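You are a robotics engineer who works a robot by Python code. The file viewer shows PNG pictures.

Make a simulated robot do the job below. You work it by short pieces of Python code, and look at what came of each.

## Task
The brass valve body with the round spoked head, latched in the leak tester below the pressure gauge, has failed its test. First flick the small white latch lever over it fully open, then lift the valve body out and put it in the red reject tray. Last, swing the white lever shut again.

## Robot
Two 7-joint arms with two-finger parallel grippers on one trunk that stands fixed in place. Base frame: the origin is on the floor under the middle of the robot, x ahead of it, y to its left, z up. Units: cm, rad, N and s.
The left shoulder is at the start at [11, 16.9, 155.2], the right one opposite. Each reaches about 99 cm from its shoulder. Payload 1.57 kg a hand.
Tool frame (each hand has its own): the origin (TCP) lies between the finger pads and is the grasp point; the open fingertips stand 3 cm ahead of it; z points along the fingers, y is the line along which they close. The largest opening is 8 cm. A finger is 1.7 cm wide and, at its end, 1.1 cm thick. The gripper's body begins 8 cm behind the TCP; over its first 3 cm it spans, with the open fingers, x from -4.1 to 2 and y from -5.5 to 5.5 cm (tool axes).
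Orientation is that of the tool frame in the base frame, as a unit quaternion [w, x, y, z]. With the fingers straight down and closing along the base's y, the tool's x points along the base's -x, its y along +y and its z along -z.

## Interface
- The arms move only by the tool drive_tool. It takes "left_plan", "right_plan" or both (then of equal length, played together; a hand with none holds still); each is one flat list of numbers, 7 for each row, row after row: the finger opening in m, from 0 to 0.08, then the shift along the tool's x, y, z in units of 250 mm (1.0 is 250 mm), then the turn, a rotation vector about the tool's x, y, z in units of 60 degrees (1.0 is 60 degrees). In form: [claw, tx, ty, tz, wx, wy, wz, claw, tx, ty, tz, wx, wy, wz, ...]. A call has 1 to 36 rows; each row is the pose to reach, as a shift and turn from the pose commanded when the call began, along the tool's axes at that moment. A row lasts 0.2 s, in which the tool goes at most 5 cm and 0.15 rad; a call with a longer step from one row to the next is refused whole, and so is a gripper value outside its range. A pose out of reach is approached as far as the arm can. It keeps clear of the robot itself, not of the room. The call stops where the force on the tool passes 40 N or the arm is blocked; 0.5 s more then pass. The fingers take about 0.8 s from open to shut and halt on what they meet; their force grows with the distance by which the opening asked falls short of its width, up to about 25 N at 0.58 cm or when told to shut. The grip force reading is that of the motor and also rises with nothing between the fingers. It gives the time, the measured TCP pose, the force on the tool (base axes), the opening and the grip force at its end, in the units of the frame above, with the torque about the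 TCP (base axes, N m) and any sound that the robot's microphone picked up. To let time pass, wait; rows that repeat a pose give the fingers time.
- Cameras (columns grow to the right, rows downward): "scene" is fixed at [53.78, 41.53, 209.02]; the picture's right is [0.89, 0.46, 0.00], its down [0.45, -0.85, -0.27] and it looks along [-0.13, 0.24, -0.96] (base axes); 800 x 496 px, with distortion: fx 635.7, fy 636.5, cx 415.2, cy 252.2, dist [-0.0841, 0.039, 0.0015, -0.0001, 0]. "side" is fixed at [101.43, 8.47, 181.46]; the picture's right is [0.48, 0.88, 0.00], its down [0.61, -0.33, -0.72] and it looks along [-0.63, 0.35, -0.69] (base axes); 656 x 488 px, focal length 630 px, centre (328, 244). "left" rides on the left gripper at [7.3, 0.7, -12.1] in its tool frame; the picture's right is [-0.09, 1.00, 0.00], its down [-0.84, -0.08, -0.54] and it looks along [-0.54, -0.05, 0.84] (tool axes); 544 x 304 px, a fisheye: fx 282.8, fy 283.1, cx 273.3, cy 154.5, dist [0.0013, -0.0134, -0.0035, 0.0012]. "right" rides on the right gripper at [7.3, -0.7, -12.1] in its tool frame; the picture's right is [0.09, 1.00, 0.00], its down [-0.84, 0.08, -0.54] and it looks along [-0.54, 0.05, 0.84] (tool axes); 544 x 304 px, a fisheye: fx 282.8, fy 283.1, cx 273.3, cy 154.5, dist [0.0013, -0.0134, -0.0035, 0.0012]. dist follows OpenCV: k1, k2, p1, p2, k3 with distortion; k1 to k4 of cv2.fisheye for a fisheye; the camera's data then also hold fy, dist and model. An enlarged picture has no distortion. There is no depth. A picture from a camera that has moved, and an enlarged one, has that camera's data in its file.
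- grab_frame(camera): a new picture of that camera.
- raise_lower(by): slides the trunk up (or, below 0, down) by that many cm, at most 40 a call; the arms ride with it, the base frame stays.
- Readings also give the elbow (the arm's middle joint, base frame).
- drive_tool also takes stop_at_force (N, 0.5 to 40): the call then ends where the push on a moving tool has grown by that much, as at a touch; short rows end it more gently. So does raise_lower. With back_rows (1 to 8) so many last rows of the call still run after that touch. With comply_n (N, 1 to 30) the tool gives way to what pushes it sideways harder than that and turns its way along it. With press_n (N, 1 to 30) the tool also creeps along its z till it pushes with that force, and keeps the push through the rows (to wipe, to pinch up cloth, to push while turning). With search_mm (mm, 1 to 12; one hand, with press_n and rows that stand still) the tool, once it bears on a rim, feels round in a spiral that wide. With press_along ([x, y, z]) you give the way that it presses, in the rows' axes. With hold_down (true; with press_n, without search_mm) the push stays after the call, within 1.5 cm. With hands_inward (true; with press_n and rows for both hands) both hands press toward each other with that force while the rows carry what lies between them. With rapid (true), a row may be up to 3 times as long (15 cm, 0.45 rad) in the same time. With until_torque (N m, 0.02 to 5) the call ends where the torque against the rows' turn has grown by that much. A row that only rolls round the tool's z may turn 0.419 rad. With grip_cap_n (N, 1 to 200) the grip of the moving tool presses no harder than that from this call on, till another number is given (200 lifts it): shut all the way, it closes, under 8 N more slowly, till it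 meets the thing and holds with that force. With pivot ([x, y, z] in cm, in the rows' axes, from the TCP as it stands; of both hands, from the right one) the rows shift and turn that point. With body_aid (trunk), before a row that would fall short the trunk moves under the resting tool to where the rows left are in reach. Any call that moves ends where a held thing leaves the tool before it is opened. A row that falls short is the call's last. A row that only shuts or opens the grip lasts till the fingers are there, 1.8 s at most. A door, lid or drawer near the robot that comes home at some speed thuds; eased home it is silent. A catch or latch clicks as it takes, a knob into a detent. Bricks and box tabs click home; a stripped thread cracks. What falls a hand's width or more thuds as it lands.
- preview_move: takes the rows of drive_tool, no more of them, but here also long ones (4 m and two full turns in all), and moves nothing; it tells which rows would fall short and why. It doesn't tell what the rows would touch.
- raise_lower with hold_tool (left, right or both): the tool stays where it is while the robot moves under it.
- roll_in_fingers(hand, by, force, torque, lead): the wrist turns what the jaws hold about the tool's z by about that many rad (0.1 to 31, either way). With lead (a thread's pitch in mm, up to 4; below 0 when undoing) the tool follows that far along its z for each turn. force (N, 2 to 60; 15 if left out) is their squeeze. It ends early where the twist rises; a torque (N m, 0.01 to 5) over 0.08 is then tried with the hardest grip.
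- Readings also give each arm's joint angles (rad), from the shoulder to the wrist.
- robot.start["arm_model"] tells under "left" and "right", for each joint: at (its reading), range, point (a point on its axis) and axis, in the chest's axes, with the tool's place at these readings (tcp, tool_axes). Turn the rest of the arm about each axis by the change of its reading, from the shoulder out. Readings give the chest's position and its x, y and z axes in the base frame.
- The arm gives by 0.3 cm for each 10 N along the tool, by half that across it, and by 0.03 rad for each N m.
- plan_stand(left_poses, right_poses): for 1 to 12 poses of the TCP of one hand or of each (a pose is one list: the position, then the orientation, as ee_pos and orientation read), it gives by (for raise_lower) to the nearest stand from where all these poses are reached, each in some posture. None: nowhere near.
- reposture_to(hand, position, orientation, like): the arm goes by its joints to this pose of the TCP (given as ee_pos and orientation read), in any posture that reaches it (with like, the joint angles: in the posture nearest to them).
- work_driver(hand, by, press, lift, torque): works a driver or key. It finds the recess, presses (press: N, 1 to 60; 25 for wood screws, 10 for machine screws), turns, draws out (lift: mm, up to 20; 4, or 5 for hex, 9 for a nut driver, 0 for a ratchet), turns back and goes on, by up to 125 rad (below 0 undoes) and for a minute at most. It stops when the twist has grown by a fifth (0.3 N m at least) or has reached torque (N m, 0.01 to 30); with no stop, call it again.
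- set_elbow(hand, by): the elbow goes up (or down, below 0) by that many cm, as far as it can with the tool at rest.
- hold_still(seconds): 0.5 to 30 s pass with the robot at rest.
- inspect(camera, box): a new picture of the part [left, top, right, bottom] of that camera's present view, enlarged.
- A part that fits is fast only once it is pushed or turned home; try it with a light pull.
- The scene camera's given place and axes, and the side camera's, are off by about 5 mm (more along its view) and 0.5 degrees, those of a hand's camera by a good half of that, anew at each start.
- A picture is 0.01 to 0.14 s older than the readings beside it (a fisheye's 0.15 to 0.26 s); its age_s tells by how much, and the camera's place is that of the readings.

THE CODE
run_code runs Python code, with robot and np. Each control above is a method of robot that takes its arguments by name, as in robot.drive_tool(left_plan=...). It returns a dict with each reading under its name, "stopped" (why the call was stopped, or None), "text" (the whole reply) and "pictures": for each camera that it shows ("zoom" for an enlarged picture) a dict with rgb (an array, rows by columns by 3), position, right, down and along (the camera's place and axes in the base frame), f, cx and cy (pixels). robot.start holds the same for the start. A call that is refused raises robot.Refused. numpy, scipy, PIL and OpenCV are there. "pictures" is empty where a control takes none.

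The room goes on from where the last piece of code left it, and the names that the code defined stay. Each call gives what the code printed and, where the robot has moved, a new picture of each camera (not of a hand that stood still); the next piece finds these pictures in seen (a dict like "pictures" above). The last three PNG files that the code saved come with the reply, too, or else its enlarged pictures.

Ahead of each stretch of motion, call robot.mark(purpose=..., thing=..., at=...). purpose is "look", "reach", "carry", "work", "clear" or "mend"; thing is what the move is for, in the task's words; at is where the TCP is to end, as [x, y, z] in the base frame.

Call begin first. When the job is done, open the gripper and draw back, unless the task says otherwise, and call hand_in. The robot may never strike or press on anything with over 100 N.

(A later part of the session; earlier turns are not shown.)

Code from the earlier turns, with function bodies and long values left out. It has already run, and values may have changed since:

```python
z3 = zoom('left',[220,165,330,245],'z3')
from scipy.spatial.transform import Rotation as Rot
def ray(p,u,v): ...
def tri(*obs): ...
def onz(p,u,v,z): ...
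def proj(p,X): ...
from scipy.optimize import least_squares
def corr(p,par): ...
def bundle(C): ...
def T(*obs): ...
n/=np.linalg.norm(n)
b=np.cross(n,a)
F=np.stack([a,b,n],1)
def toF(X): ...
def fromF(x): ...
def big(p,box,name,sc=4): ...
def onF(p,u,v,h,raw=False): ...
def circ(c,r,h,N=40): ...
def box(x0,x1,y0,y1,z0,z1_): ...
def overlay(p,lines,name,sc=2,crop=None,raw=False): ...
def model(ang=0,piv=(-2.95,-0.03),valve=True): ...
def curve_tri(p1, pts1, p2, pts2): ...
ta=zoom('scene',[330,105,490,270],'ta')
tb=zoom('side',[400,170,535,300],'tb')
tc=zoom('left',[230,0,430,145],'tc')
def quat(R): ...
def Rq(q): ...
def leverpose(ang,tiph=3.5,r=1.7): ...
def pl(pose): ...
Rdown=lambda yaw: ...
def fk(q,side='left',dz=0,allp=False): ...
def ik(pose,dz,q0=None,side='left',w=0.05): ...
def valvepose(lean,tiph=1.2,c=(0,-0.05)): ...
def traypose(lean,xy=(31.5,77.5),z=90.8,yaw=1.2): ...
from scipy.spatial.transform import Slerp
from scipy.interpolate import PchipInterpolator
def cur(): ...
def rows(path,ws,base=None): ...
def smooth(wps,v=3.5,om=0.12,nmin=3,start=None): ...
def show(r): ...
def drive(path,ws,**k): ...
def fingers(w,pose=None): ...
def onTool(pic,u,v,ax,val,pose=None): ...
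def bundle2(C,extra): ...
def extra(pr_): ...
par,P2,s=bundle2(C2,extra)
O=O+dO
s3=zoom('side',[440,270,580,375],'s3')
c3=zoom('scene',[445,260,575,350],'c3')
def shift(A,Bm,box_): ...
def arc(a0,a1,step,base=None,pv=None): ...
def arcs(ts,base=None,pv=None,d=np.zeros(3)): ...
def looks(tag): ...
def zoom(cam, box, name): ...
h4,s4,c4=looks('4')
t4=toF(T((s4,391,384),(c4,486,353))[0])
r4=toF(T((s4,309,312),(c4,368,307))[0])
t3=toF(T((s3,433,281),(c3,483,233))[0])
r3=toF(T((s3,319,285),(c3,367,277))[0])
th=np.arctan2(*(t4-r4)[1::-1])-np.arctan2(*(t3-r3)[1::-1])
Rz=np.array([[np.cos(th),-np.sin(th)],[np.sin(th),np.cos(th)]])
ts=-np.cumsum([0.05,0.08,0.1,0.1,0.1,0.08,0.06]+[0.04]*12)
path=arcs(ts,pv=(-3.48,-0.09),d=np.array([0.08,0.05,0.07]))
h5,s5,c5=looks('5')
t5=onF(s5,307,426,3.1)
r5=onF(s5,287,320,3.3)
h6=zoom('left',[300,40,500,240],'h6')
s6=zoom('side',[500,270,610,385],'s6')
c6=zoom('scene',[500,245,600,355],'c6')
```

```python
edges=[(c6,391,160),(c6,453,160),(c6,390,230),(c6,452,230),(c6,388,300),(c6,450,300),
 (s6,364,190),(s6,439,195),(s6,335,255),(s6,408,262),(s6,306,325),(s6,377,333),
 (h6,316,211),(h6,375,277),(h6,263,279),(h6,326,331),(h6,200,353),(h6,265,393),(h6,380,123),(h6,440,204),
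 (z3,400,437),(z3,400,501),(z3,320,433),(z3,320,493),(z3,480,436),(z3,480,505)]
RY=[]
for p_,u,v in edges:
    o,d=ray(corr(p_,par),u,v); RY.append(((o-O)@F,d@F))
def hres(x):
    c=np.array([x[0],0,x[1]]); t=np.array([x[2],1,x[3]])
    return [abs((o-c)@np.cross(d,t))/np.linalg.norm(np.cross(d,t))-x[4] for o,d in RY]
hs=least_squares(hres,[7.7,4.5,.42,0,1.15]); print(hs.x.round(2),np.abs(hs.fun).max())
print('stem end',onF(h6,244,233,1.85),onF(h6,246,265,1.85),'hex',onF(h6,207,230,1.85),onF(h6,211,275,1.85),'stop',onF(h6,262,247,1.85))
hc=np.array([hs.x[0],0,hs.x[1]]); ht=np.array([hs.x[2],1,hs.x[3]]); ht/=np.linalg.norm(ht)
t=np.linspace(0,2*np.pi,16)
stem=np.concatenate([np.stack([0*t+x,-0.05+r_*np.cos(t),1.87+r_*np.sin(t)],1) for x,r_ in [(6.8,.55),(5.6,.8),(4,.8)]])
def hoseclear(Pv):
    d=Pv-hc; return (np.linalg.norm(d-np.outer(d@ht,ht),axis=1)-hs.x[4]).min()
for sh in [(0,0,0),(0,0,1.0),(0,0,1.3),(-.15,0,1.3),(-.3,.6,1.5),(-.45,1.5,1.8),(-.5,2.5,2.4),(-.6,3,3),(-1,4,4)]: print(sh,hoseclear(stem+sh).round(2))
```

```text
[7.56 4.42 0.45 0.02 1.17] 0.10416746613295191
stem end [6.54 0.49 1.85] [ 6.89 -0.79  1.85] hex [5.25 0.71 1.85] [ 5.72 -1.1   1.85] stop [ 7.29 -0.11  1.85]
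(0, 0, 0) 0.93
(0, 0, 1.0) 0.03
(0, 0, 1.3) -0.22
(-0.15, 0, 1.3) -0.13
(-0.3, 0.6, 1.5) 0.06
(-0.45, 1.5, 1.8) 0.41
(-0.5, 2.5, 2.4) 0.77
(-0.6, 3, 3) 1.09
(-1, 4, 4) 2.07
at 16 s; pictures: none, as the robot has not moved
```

```python
p,R=cur()
vg=valvepose(0.2,1.25,(0.08,-0.03))
vpre=valvepose(0.2,5.6,(-0.3,-0.03))
def smooth2(wps,vs,om=0.135,start=None):
    W=[start or cur()]+list(wps)
    Ps=np.array([w[0] for w in W]); Rs=Rot.from_matrix([w[1] for w in W])
    d=[max(np.linalg.norm(Ps[i+1]-Ps[i])/vs[i],(Rs[i].inv()*Rs[i+1]).magnitude()/om,1e-3) for i in range(len(W)-1)]
    s=np.r_[0,np.cumsum(d)]; N=int(np.ceil(s[-1]+2))
    vel=np.minimum(1,np.minimum((np.arange(N)+.5),(N-np.arange(N)-.5))/2); u=np.clip(np.cumsum(vel)/vel.sum()*s[-1],0,s[-1])
    return list(zip(PchipInterpolator(s,Ps@F)(u)@F.T,Slerp(s,Rs)(u).as_matrix())),np.interp(u,s,np.arange(len(s)))
path,k=smooth2([(p+n*2.2,R),vpre,vg],[1.1,2,1.1])
ws=np.interp(k,[0,1,1.9,3],[2.3,2.3,5.5,5.5])
path=[(p,R)]+path; ws=np.r_[2.3,ws]
print(len(path),[toF(p_+3*R_[:,2]).tolist() for p_,R_ in path])
pv_=robot.preview_move(left_plan=rows(path,ws))['text']; print(pv_)
if 'every row' in pv_:
    robot.mark(purpose='reach',thing='brass valve body',at=vg[0].round(1).tolist())
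    r=drive(path,ws)
    h7,s7,c7=looks('7')
    overlay(h7,model(-1.4,(-3.32,-0.05))+fingers(5.5),'o1',2)
```

```text
21 [[-3.63, 1.45, 3.43], [-3.63, 1.45, 3.76], [-3.63, 1.45, 4.82], [-3.63, 1.45, 5.63], [-3.54, 1.39, 5.63], [-3.37, 1.28, 5.63], [-3.13, 1.13, 5.64], [-2.84, 0.96, 5.64], [-2.5, 0.77, 5.63], [-2.14, 0.58, 5.63], [-1.77, 0.4, 5.63], [-1.4, 0.24, 5.63], [-1.06, 0.1, 5.62], [-0.75, 0.01, 5.62], [-0.49, -0.04, 5.61], [-0.29, -0.03, 5.6], [-0.18, -0.03, 5.14], [-0.07, -0.03, 4.06], [0.01, -0.03, 2.67], [0.06, -0.03, 1.59], [0.08, -0.03, 1.25]]
every row is in reach
stopped: None | t 21.4 | tcp [ 59.77  66.97 100.9 ] tipF [ 0.11 -0.06  1.46] rotF [ 0.003 -0.2   -0.001]
 forceF [0.7 0.8 0.6] force [-0.2, 0.6, 1.0] momF [-0.03  0.    0.  ] w 5.56 grip 0.0 q [1.033, 0.379, -0.312, 0.211, -0.733, -0.503, 0.154] chest [0.42, 0.09, 130.27]
  ["left joints allow a turn about the tool's z of: [3.665, -2.793]"]
at 21 s; pictures: scene, left, side, s7.png, c7.png, o1.png
```

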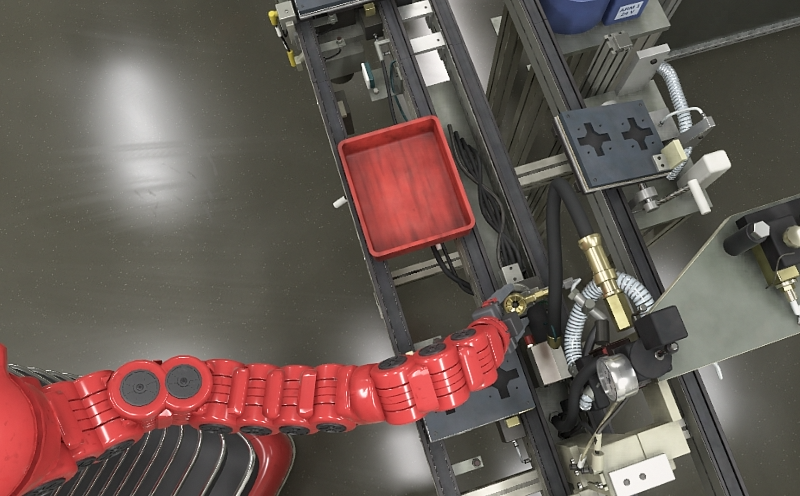

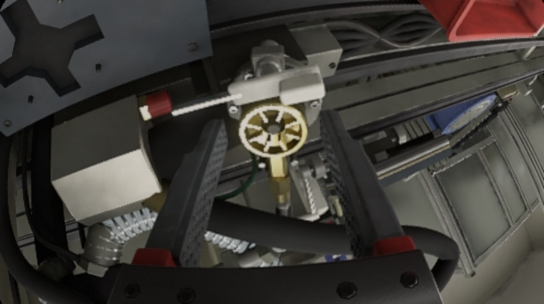

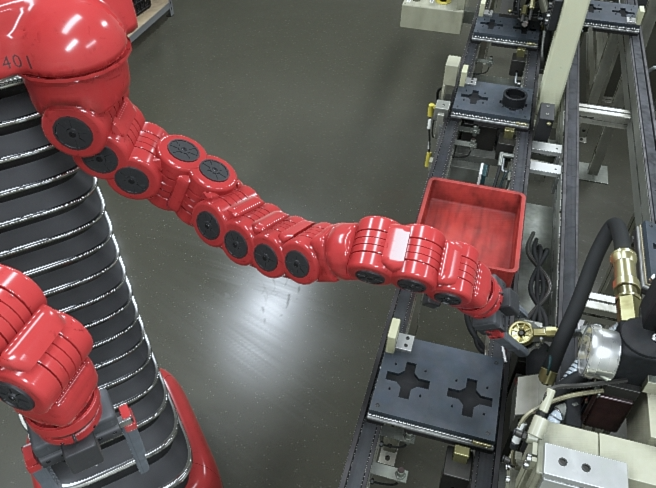

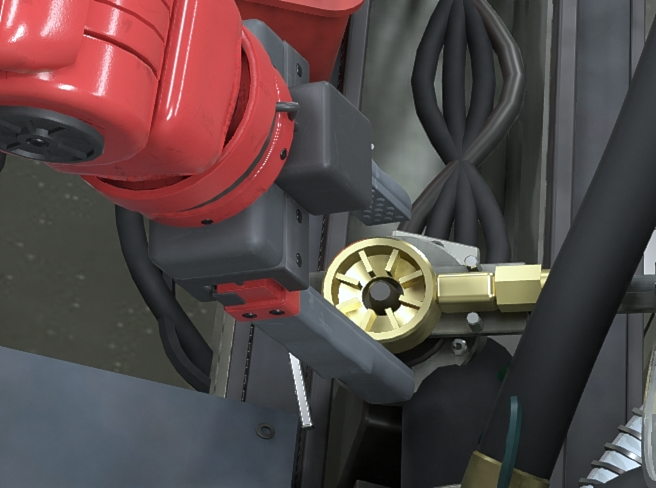

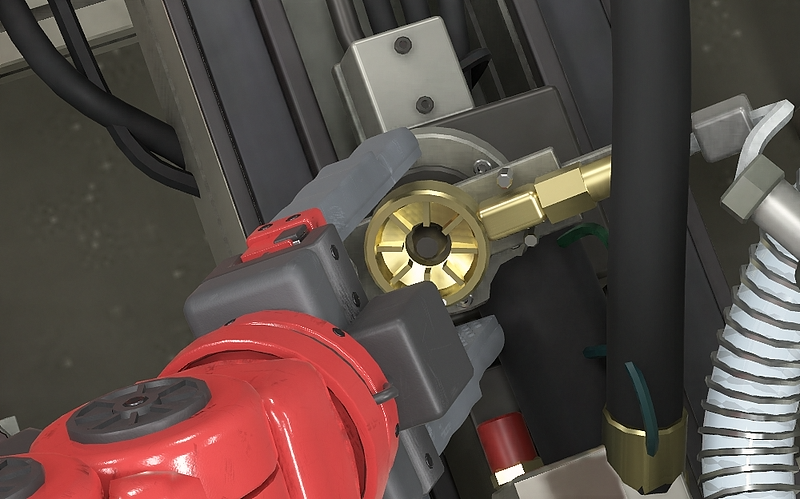

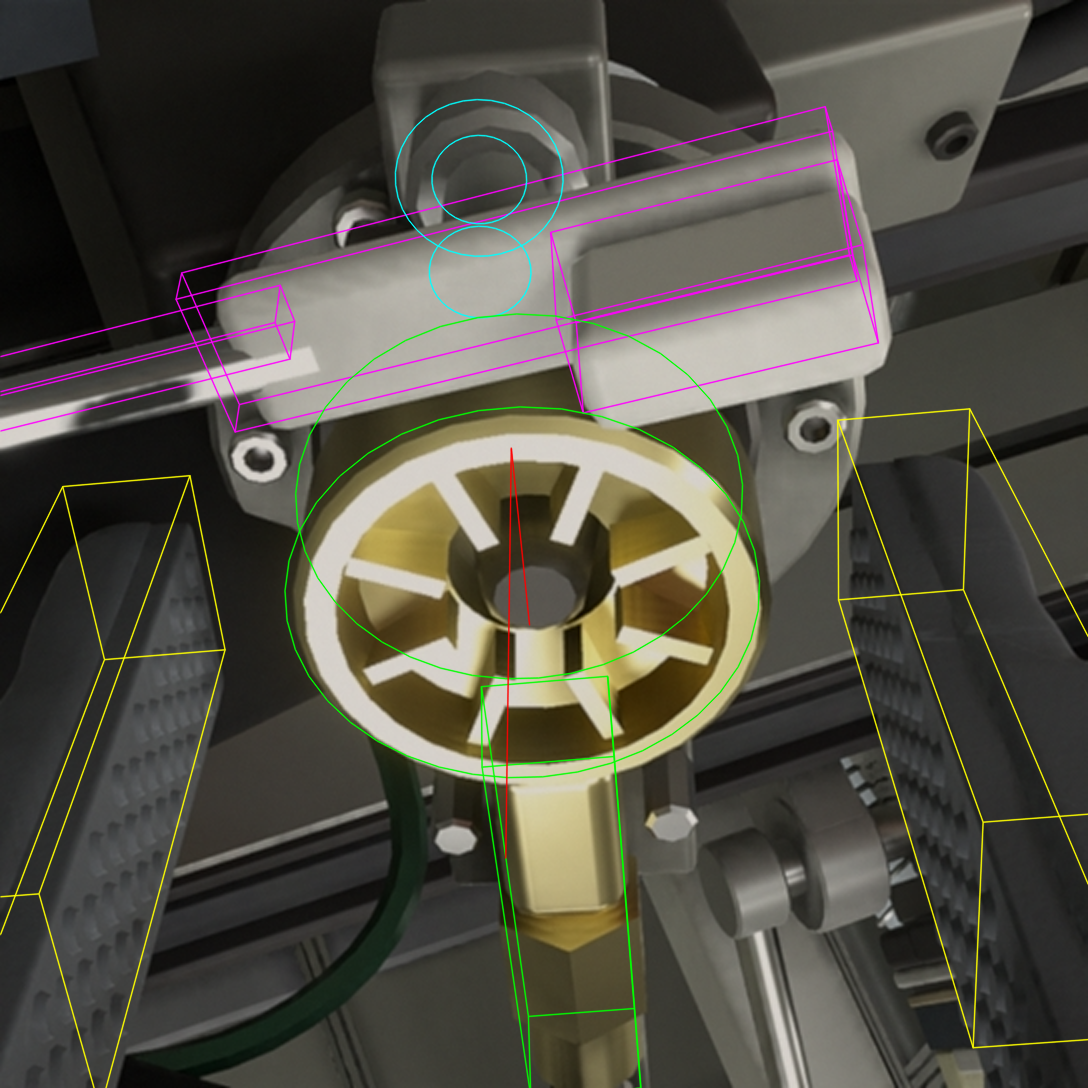

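```python
overlay(s7,model(-1.4,(-3.32,-0.05))+fingers(5.55),'o2',4,(260,160,500,420))
overlay(c7,model(-1.4,(-3.32,-0.05))+fingers(5.55),'o3',4,(290,110,560,400))
```

```text
at 21 s; pictures: o2.png, o3.png
```

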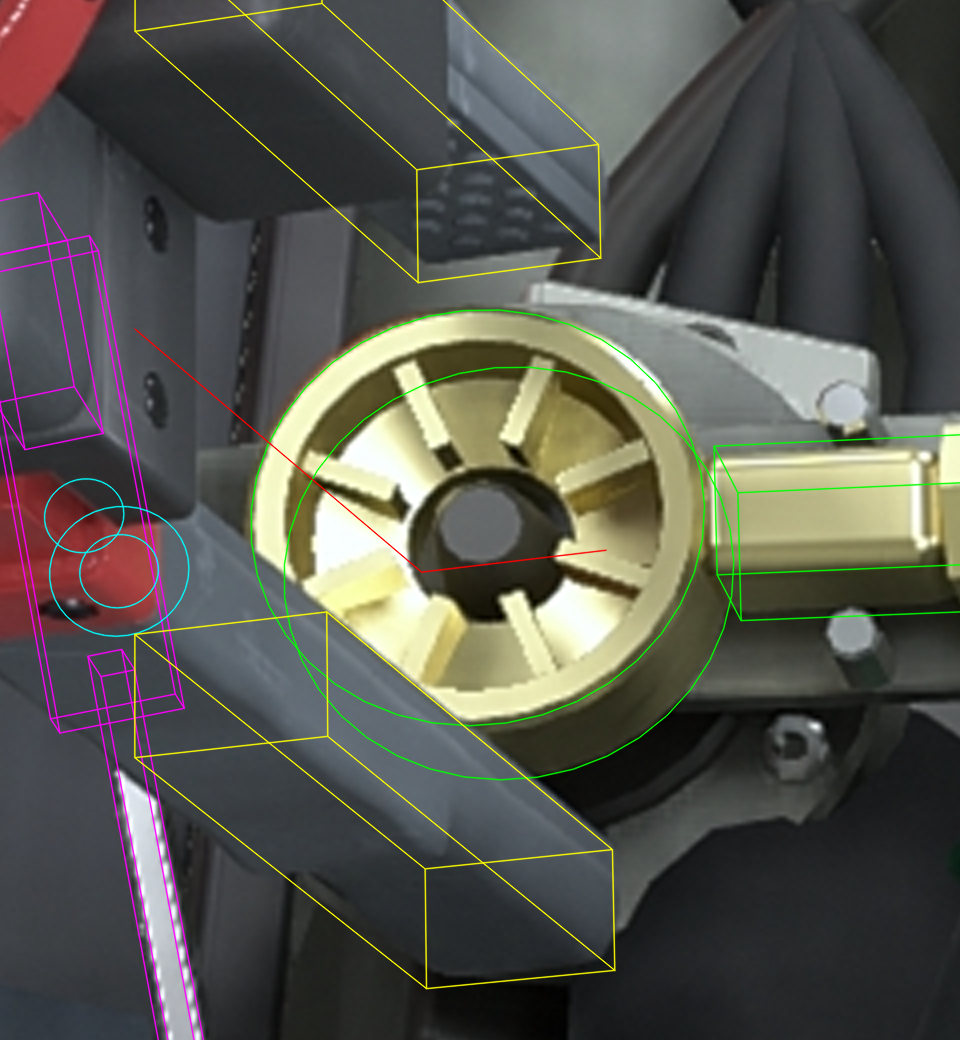

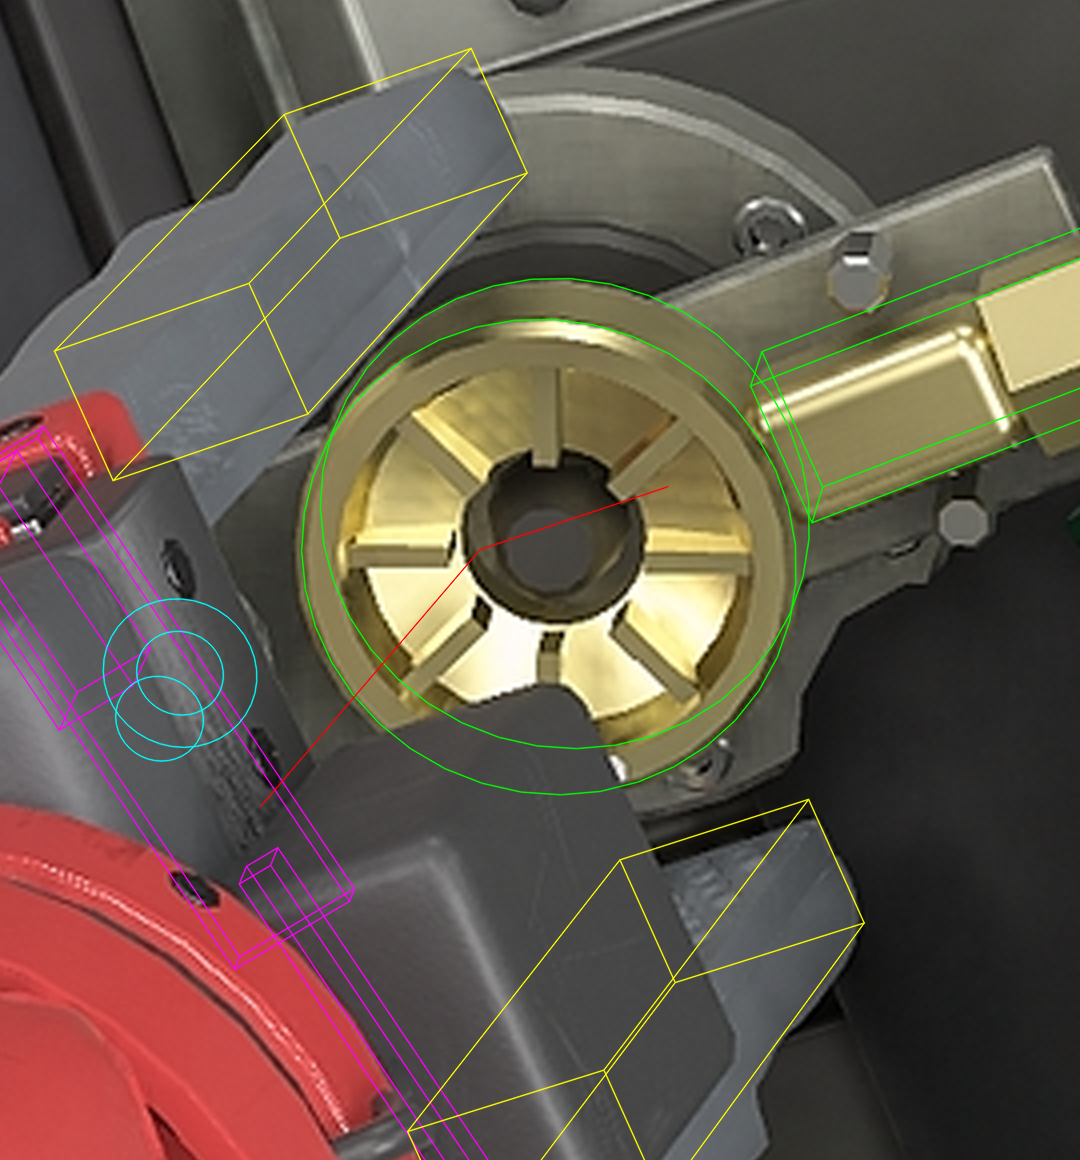

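```python
p,R=cur(); g=p+F@np.array([-0.05,0.09,-0.5])
robot.mark(purpose='reach',thing='brass valve body',at=g.round(1).tolist())
r=drive([(p+(g-p)*0.6,R),(g,R),(g,R)],[5.1,4.7,0],grip_cap_n=200)
h8,s8,c8=looks('8')
```

```text
stopped: None | t 22.9 | tcp [ 59.49  67.17 100.33] tipF [-0.16  0.09  0.87] rotF [ 0.001 -0.201  0.002]
 forceF [-0.9 -0.2 -0.4] force [-0.4, -0.5, -0.8] momF [ 0.01 -0.01 -0.  ] w 3.99 grip 25.3 q [1.035, 0.374, -0.311, 0.215, -0.731, -0.497, 0.147] chest [0.43, 0.07, 130.28]
  ["left joints allow a turn about the tool's z of: [3.665, -2.793]"]
at 23 s; pictures: scene, left, side, h8.png, s8.png, c8.png
```

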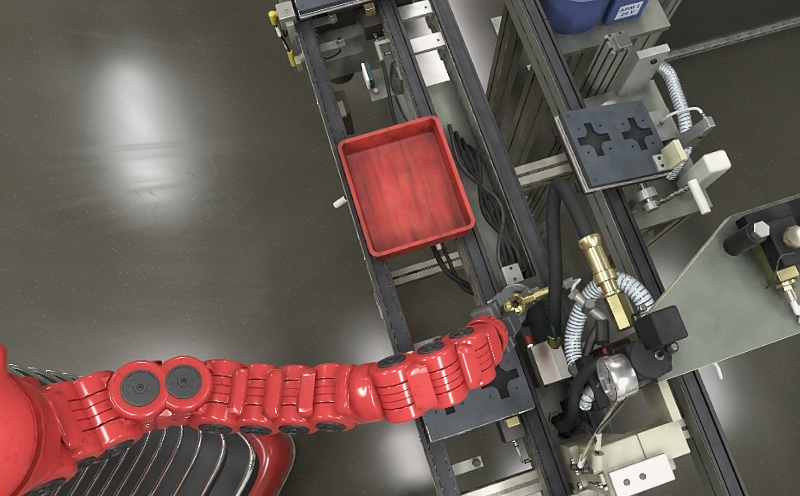

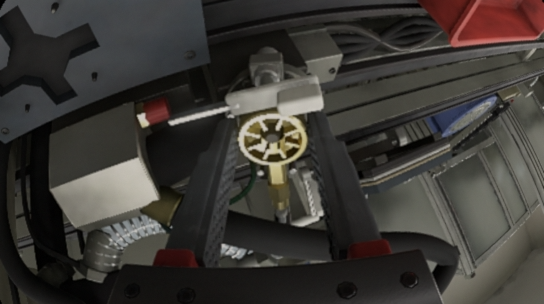

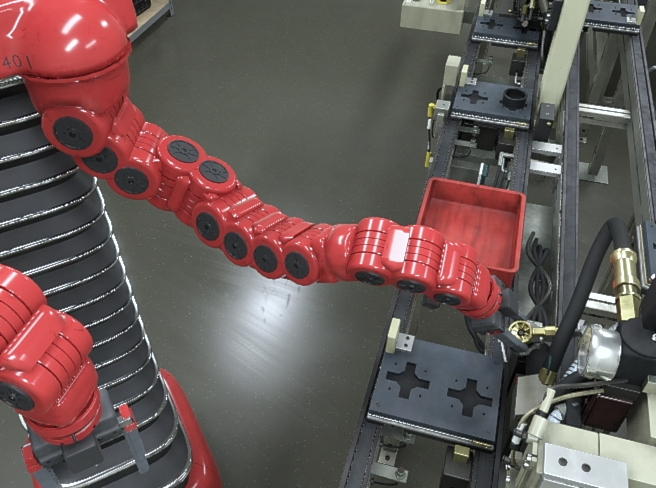

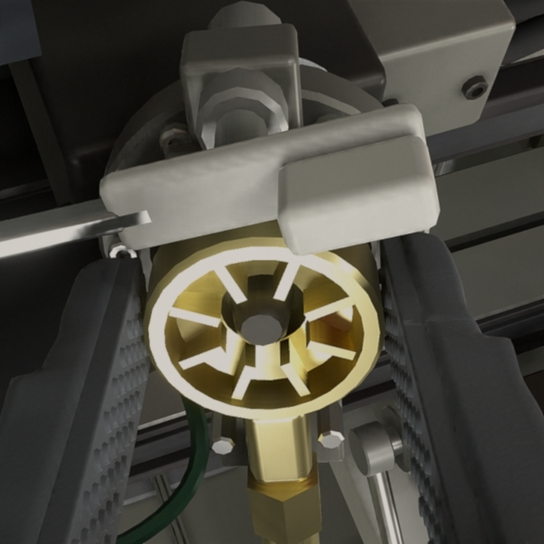

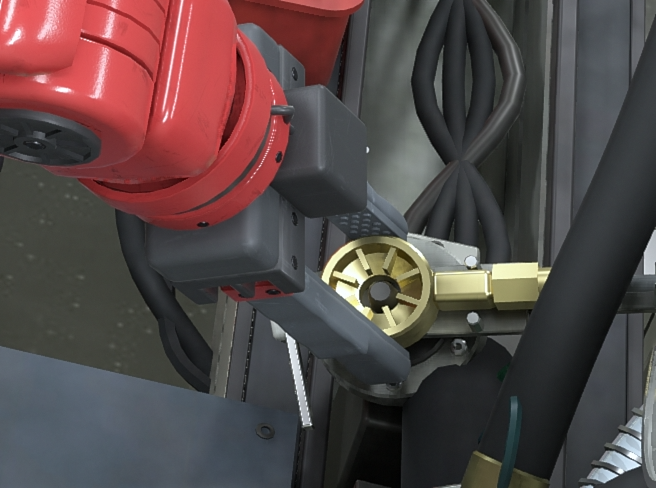

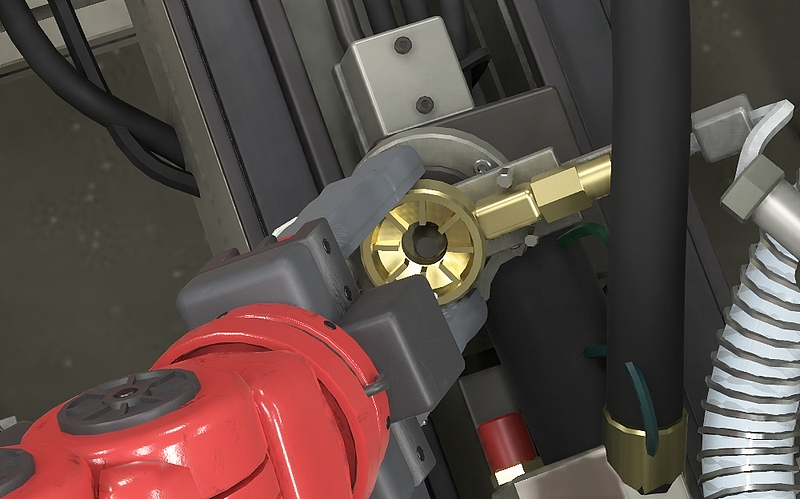

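```python
gp,gR=cur(); hcW=fromF([-0.1,0,1.87])
def vmove(sh,tilt,yaw=0):
    Rm=Rot.from_rotvec(n*yaw).as_matrix()@Rot.from_rotvec(b*tilt).as_matrix()
    return hcW+F@np.array(sh,float)+Rm@(gp-hcW),Rm@gR
stemT=(fromF(stem+[-0.1,0,0])-gp)@gR
path,k=smooth2([vmove((0.03,0,0.7),0.03),vmove((0.03,0,1.45),0.09),vmove((-0.05,0.6,1.8),0.12,0.01),vmove((-0.15,2.2,2.6),0.12,0.08),vmove((-0.4,4,4.6),0.12,0.15)],[.4,.4,.45,.5,.5])
print(len(path),[hoseclear((p_+stemT@R_.T-O)@F).round(2).item() for p_,R_ in path])
pv_=robot.preview_move(left_plan=rows(path,0))['text']; print(pv_)
if 'every row' in pv_:
    robot.mark(purpose='carry',thing='brass valve body',at=path[-1][0].round(1).tolist())
    r=drive(path,0,stop_at_force=7)
    h9,s9,c9=looks('9')
```

```text
17 [0.9, 0.72, 0.48, 0.3, 0.19, 0.22, 0.29, 0.37, 0.52, 0.68, 0.84, 1.01, 1.22, 1.46, 1.72, 1.95, 2.03]
every row is in reach
stopped: None | t 26.7 | tcp [ 56.46  67.07 105.54] tipF [-0.52  3.99  5.46] rotF [ 0.01  -0.077  0.15 ]
 forceF [ 0.4 -0.7 -1.5] force [0.8, 0.6, -1.4] momF [-0.02 -0.03  0.01] w 3.99 grip 25.1 q [1.025, 0.414, -0.29, 0.232, -0.667, -0.592, 0.209] chest [0.42, 0.12, 130.27]
  ["left joints allow a turn about the tool's z of: [3.665, -2.793]"]
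at 27 s; pictures: scene, left, side, h9.png, s9.png, c9.png
```

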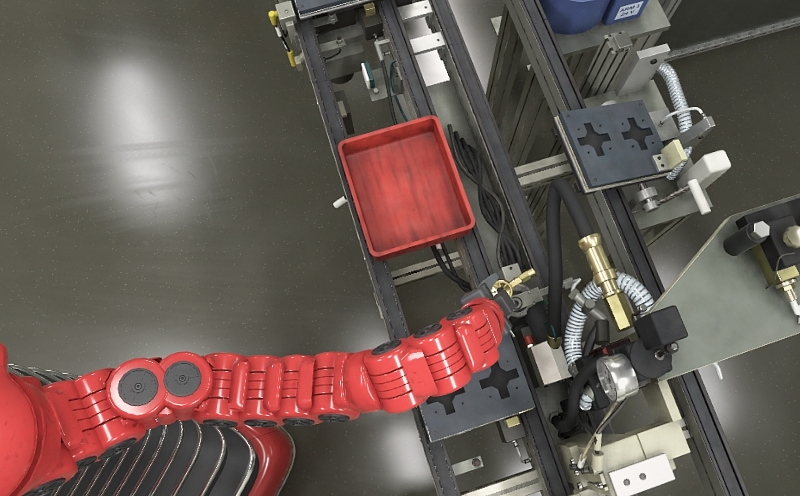

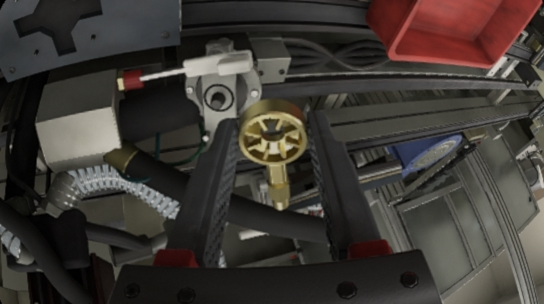

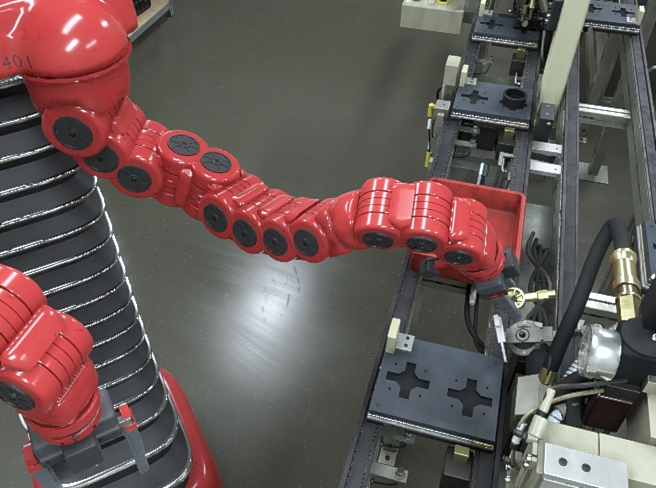

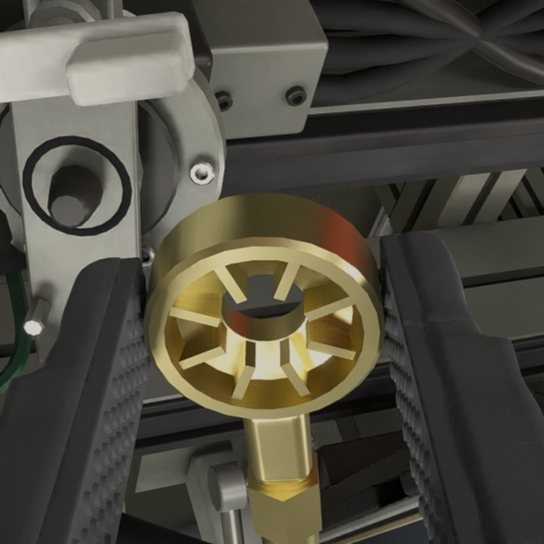

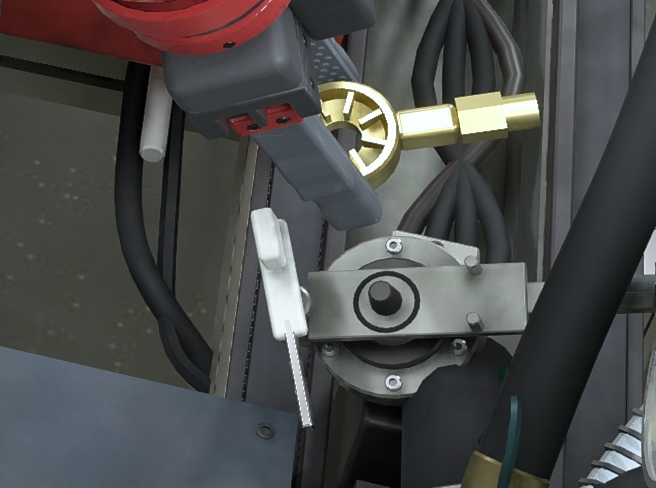

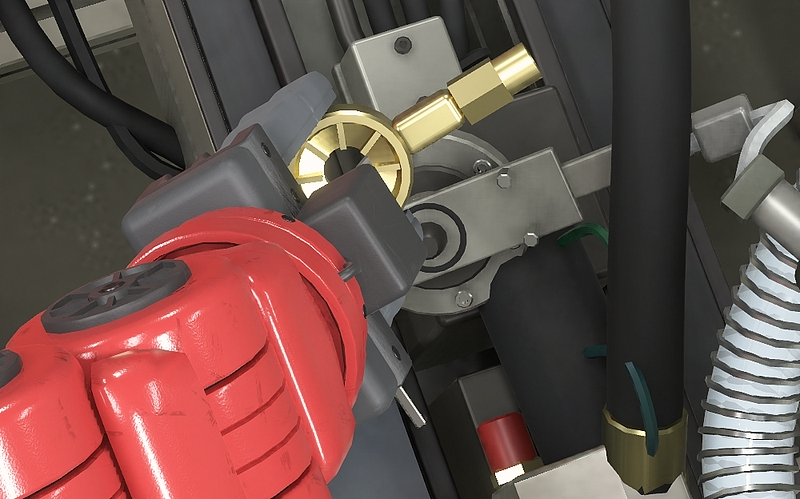

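```python
print('floor',T((ta,411,317),(tb,324,313),(tc,206,292)))
p,R=cur(); end=traypose(0.2,(32,77.7),92.0)
sl=Slerp([0,1],Rot.from_matrix([R,end[1]]))
def tp(tip,Rm): return np.array(tip,float)-3*Rm[:,2],Rm
path,k=smooth2([tp((43,74,101.5),sl(0.6).as_matrix()),tp((33.5,77.2,98),end[1]),end],[3,3,2],om=0.11)
print(len(path),[(p_+3*R_[:,2]).round(1).tolist() for p_,R_ in path])
pv_=robot.preview_move(left_plan=rows(path,0))['text']; print(pv_)
if 'every row' in pv_:
    robot.mark(purpose='carry',thing='brass valve body',at=traypose(0.2,(32,77.7),90.7)[0].round(1).tolist())
    r=drive(path,0)
    if not r['stopped']:
        p,R=cur()
        r=drive([(p-[0,0,d],R) for d in [0.35,0.7,0.9,1.1,1.3,1.5,1.7,1.9,2.1]],0,stop_at_force=2.5)
    h10=zoom('left',[200,70,350,220],'h10'); s10=zoom('side',[420,180,530,280],'s10'); c10=zoom('scene',[350,130,480,250],'c10')
```

```text
floor (array([34.7 , 78.56, 90.7 ]), [0.03, 0.04, 0.01])
14 [[56.0, 69.0, 103.1], [53.9, 69.8, 103.0], [51.2, 70.9, 102.9], [48.6, 72.0, 102.5], [45.9, 73.0, 102.1], [43.3, 73.9, 101.6], [40.4, 75.0, 101.0], [37.2, 76.1, 100.2], [34.6, 77.0, 99.2], [33.4, 77.2, 97.7], [32.7, 77.3, 95.9], [32.3, 77.5, 94.0], [32.0, 77.6, 92.5], [32.0, 77.7, 92.0]]
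every row is in reach
stopped: None | t 30.0 | tcp [31.71 77.09 94.98] tipF [-14.93  24.54  -7.99] rotF [-0.213  0.258  0.35 ]
 forceF [ 0.1 -0.  -1.1] force [0.1, 0.6, -0.9] momF [ 0.01  0.02 -0.03] w 3.99 grip 24.8 q [1.84, 0.492, -0.401, 0.047, -0.099, -0.497, 0.15] chest [0.31, 0.25, 130.4]
  ["left joints allow a turn about the tool's z of: [3.142, -2.967]"]
stopped: stopped in row 8 (left hand): the force on the tool changed by as much as was asked; the commanded pose now lies on the row's line, as far along as the tool got | t 32.1 | tcp [31.75 77.08 93.45] tipF [-15.51  24.04  -9.32] rotF [-0.212  0.257  0.35 ]
 forceF [-0.7 -0.1 -1.6] force [-0.3, 0.3, -1.7] momF [-0.02  0.01  0.02] w 3.99 grip 24.8 q [1.831, 0.487, -0.396, 0.04, -0.108, -0.483, 0.154] chest [0.29, 0.26, 130.39]
  ["left joints allow a turn about the tool's z of: [3.142, -2.967]", "stopped in row 8 (left hand): the force on the tool changed by as much as was asked; the commanded pose now lies on the row's line, as far along as the tool got"]
at 32 s; pictures: scene, left, side, h10.png, s10.png, c10.png
```

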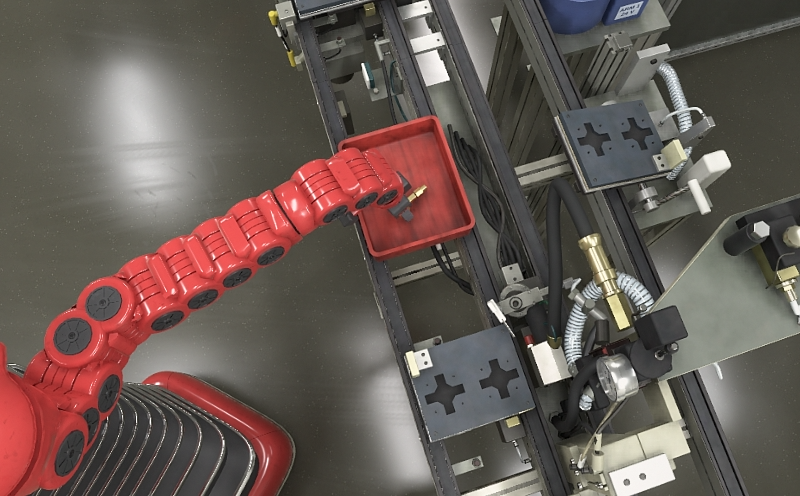

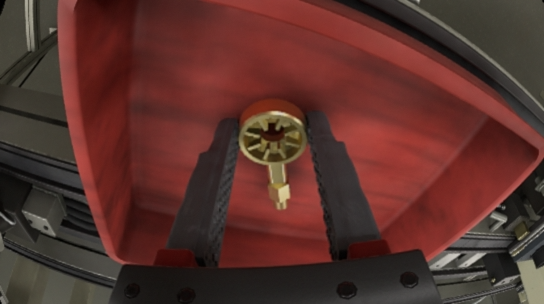

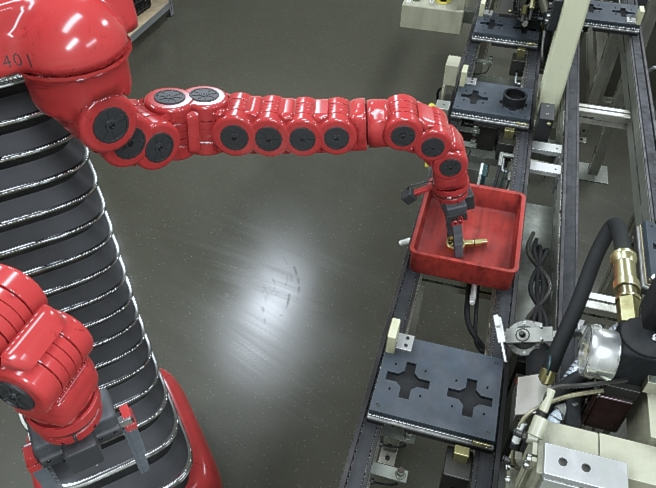

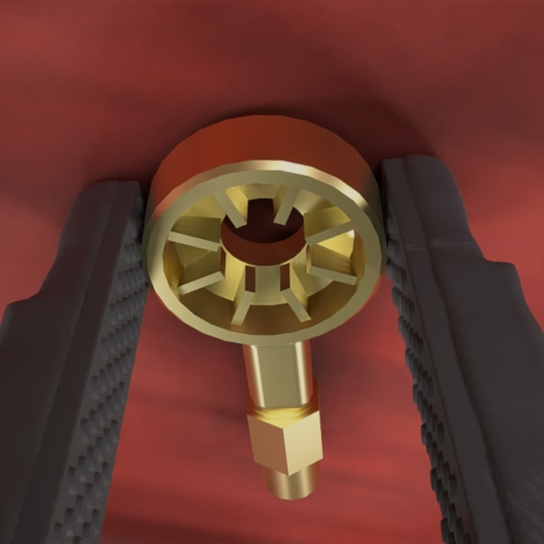

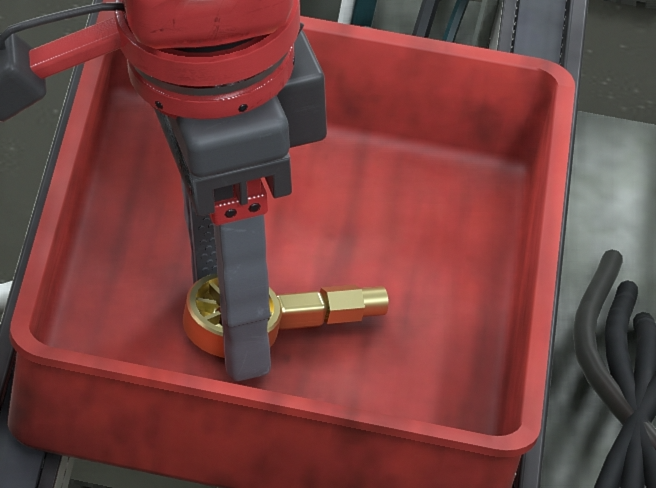

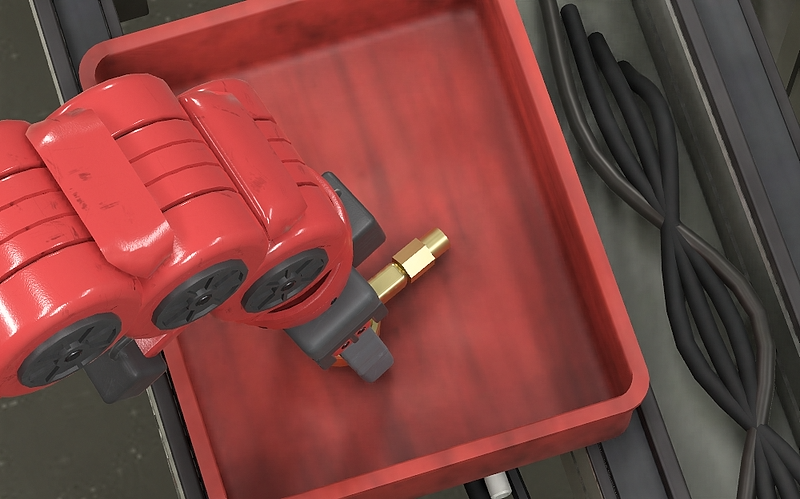

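```python
p,R=cur(); piv=np.array([-3.42,-0.06])
lp=leverpose(-1.4,3.65,1.57); lpre=leverpose(-1.4,7,1.57)
sl=Slerp([0,1],Rot.from_matrix([R,lp[1]]))
up=tp((32.2,77.2,95),R)
path,k=smooth2([up,tp((36,75.3,100.3),sl(0.2).as_matrix()),tp((48,69,103.3),sl(0.7).as_matrix()),lpre,lp],[2.2,3,3,2.6,1.1],om=0.13)
ws=np.interp(k,[0,1.3,3,5],[5.5,5.5,2.4,2.4])
path=[(p,R)]+path; ws=np.r_[5.5,ws]
print(len(path),[(p_+3*R_[:,2]).round(1).tolist() for p_,R_ in path]); print([toF(p_+3*R_[:,2]).tolist() for p_,R_ in path[-9:]])
pv_=robot.preview_move(left_plan=rows(path,ws))['text']; print(pv_)
```

```text
22 [[32.0, 77.6, 90.5], [31.9, 77.6, 91.1], [31.8, 77.5, 92.7], [32.2, 77.2, 94.8], [33.1, 76.7, 97.0], [34.7, 75.9, 99.1], [36.2, 75.2, 100.5], [37.7, 74.5, 101.4], [39.3, 73.6, 102.1], [41.0, 72.7, 102.6], [42.8, 71.7, 103.0], [44.7, 70.7, 103.2], [46.6, 69.7, 103.3], [48.5, 68.8, 103.3], [50.9, 67.4, 103.1], [53.6, 66.0, 102.8], [55.7, 64.9, 102.5], [56.5, 64.5, 102.4], [56.5, 64.7, 101.9], [56.5, 65.3, 100.9], [56.5, 65.9, 99.8], [56.5, 66.1, 99.5]]
[[-5.68, 10.31, 5.83], [-5.03, 7.62, 6.26], [-4.4, 4.67, 6.64], [-3.91, 2.34, 6.91], [-3.69, 1.49, 7.0], [-3.69, 1.49, 6.46], [-3.69, 1.49, 5.25], [-3.69, 1.49, 4.07], [-3.69, 1.49, 3.65]]
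every row is in reach
at 32 s; pictures: scene, side
```

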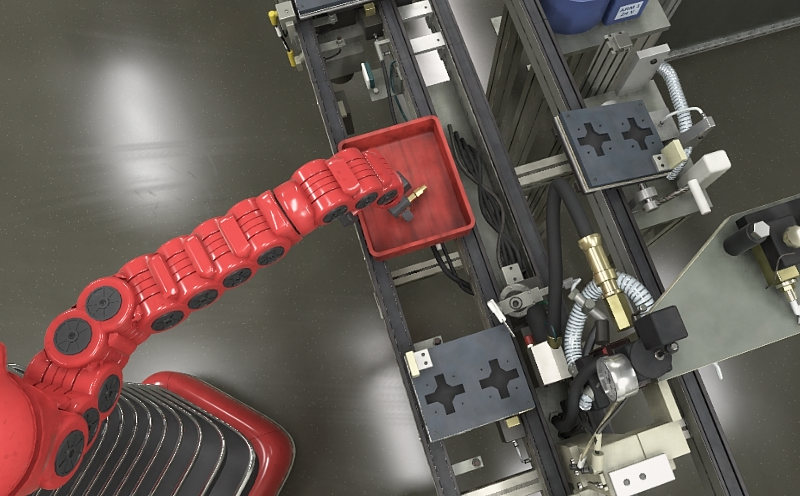

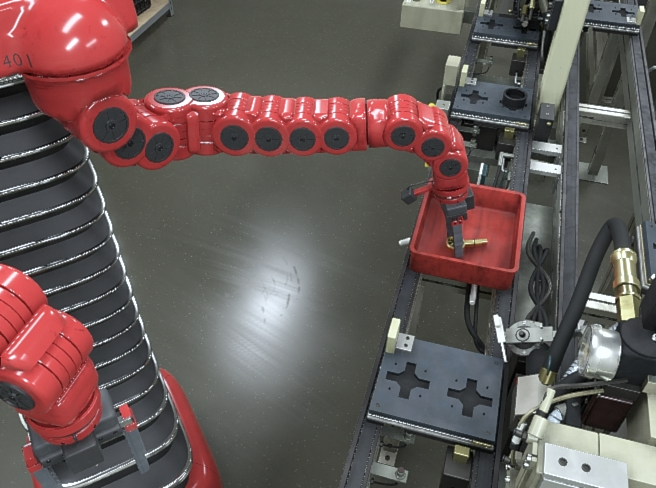

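```python
robot.mark(purpose='clear',thing='brass valve body',at=p.round(1).tolist())
r=drive(path[:1],5.5)
robot.mark(purpose='reach',thing='white latch lever',at=lp[0].round(1).tolist())
r=drive(path[1:],ws[1:])
h11,s11,c11=looks('11')
overlay(h11,model(-1.4,(-3.32,-0.05))+fingers(2.4),'o1',2)
```

```text
stopped: None | t 32.6 | tcp [31.73 77.03 93.61] tipF [-15.49  24.07  -9.15] rotF [-0.213  0.258  0.35 ]
 forceF [0.5 0.4 0.5] force [0.0, 0.3, 0.8] momF [-0.02  0.02 -0.03] w 5.47 grip 0.0 q [1.819, 0.489, -0.389, 0.04, -0.105, -0.483, 0.15] chest [0.31, 0.24, 130.4]
  ["left joints allow a turn about the tool's z of: [3.142, -2.967]"]
stopped: None | t 37.6 | tcp [ 56.53  64.72 102.05] tipF [-3.6   1.48  3.58] rotF [ 3.000e-03 -1.000e-03 -1.396e+00]
 forceF [ 0.4 -0.1  0.1] force [0.3, 0.2, 0.2] momF [0.01 0.05 0.01] w 2.57 grip 0.0 q [1.417, 0.546, -0.522, 0.024, -0.419, -0.494, -0.911] chest [0.41, 0.18, 130.33]
  ["left joints allow a turn about the tool's z of: [2.094, -4.363]"]
at 38 s; pictures: scene, left, side, s11.png, c11.png, o1.png
```

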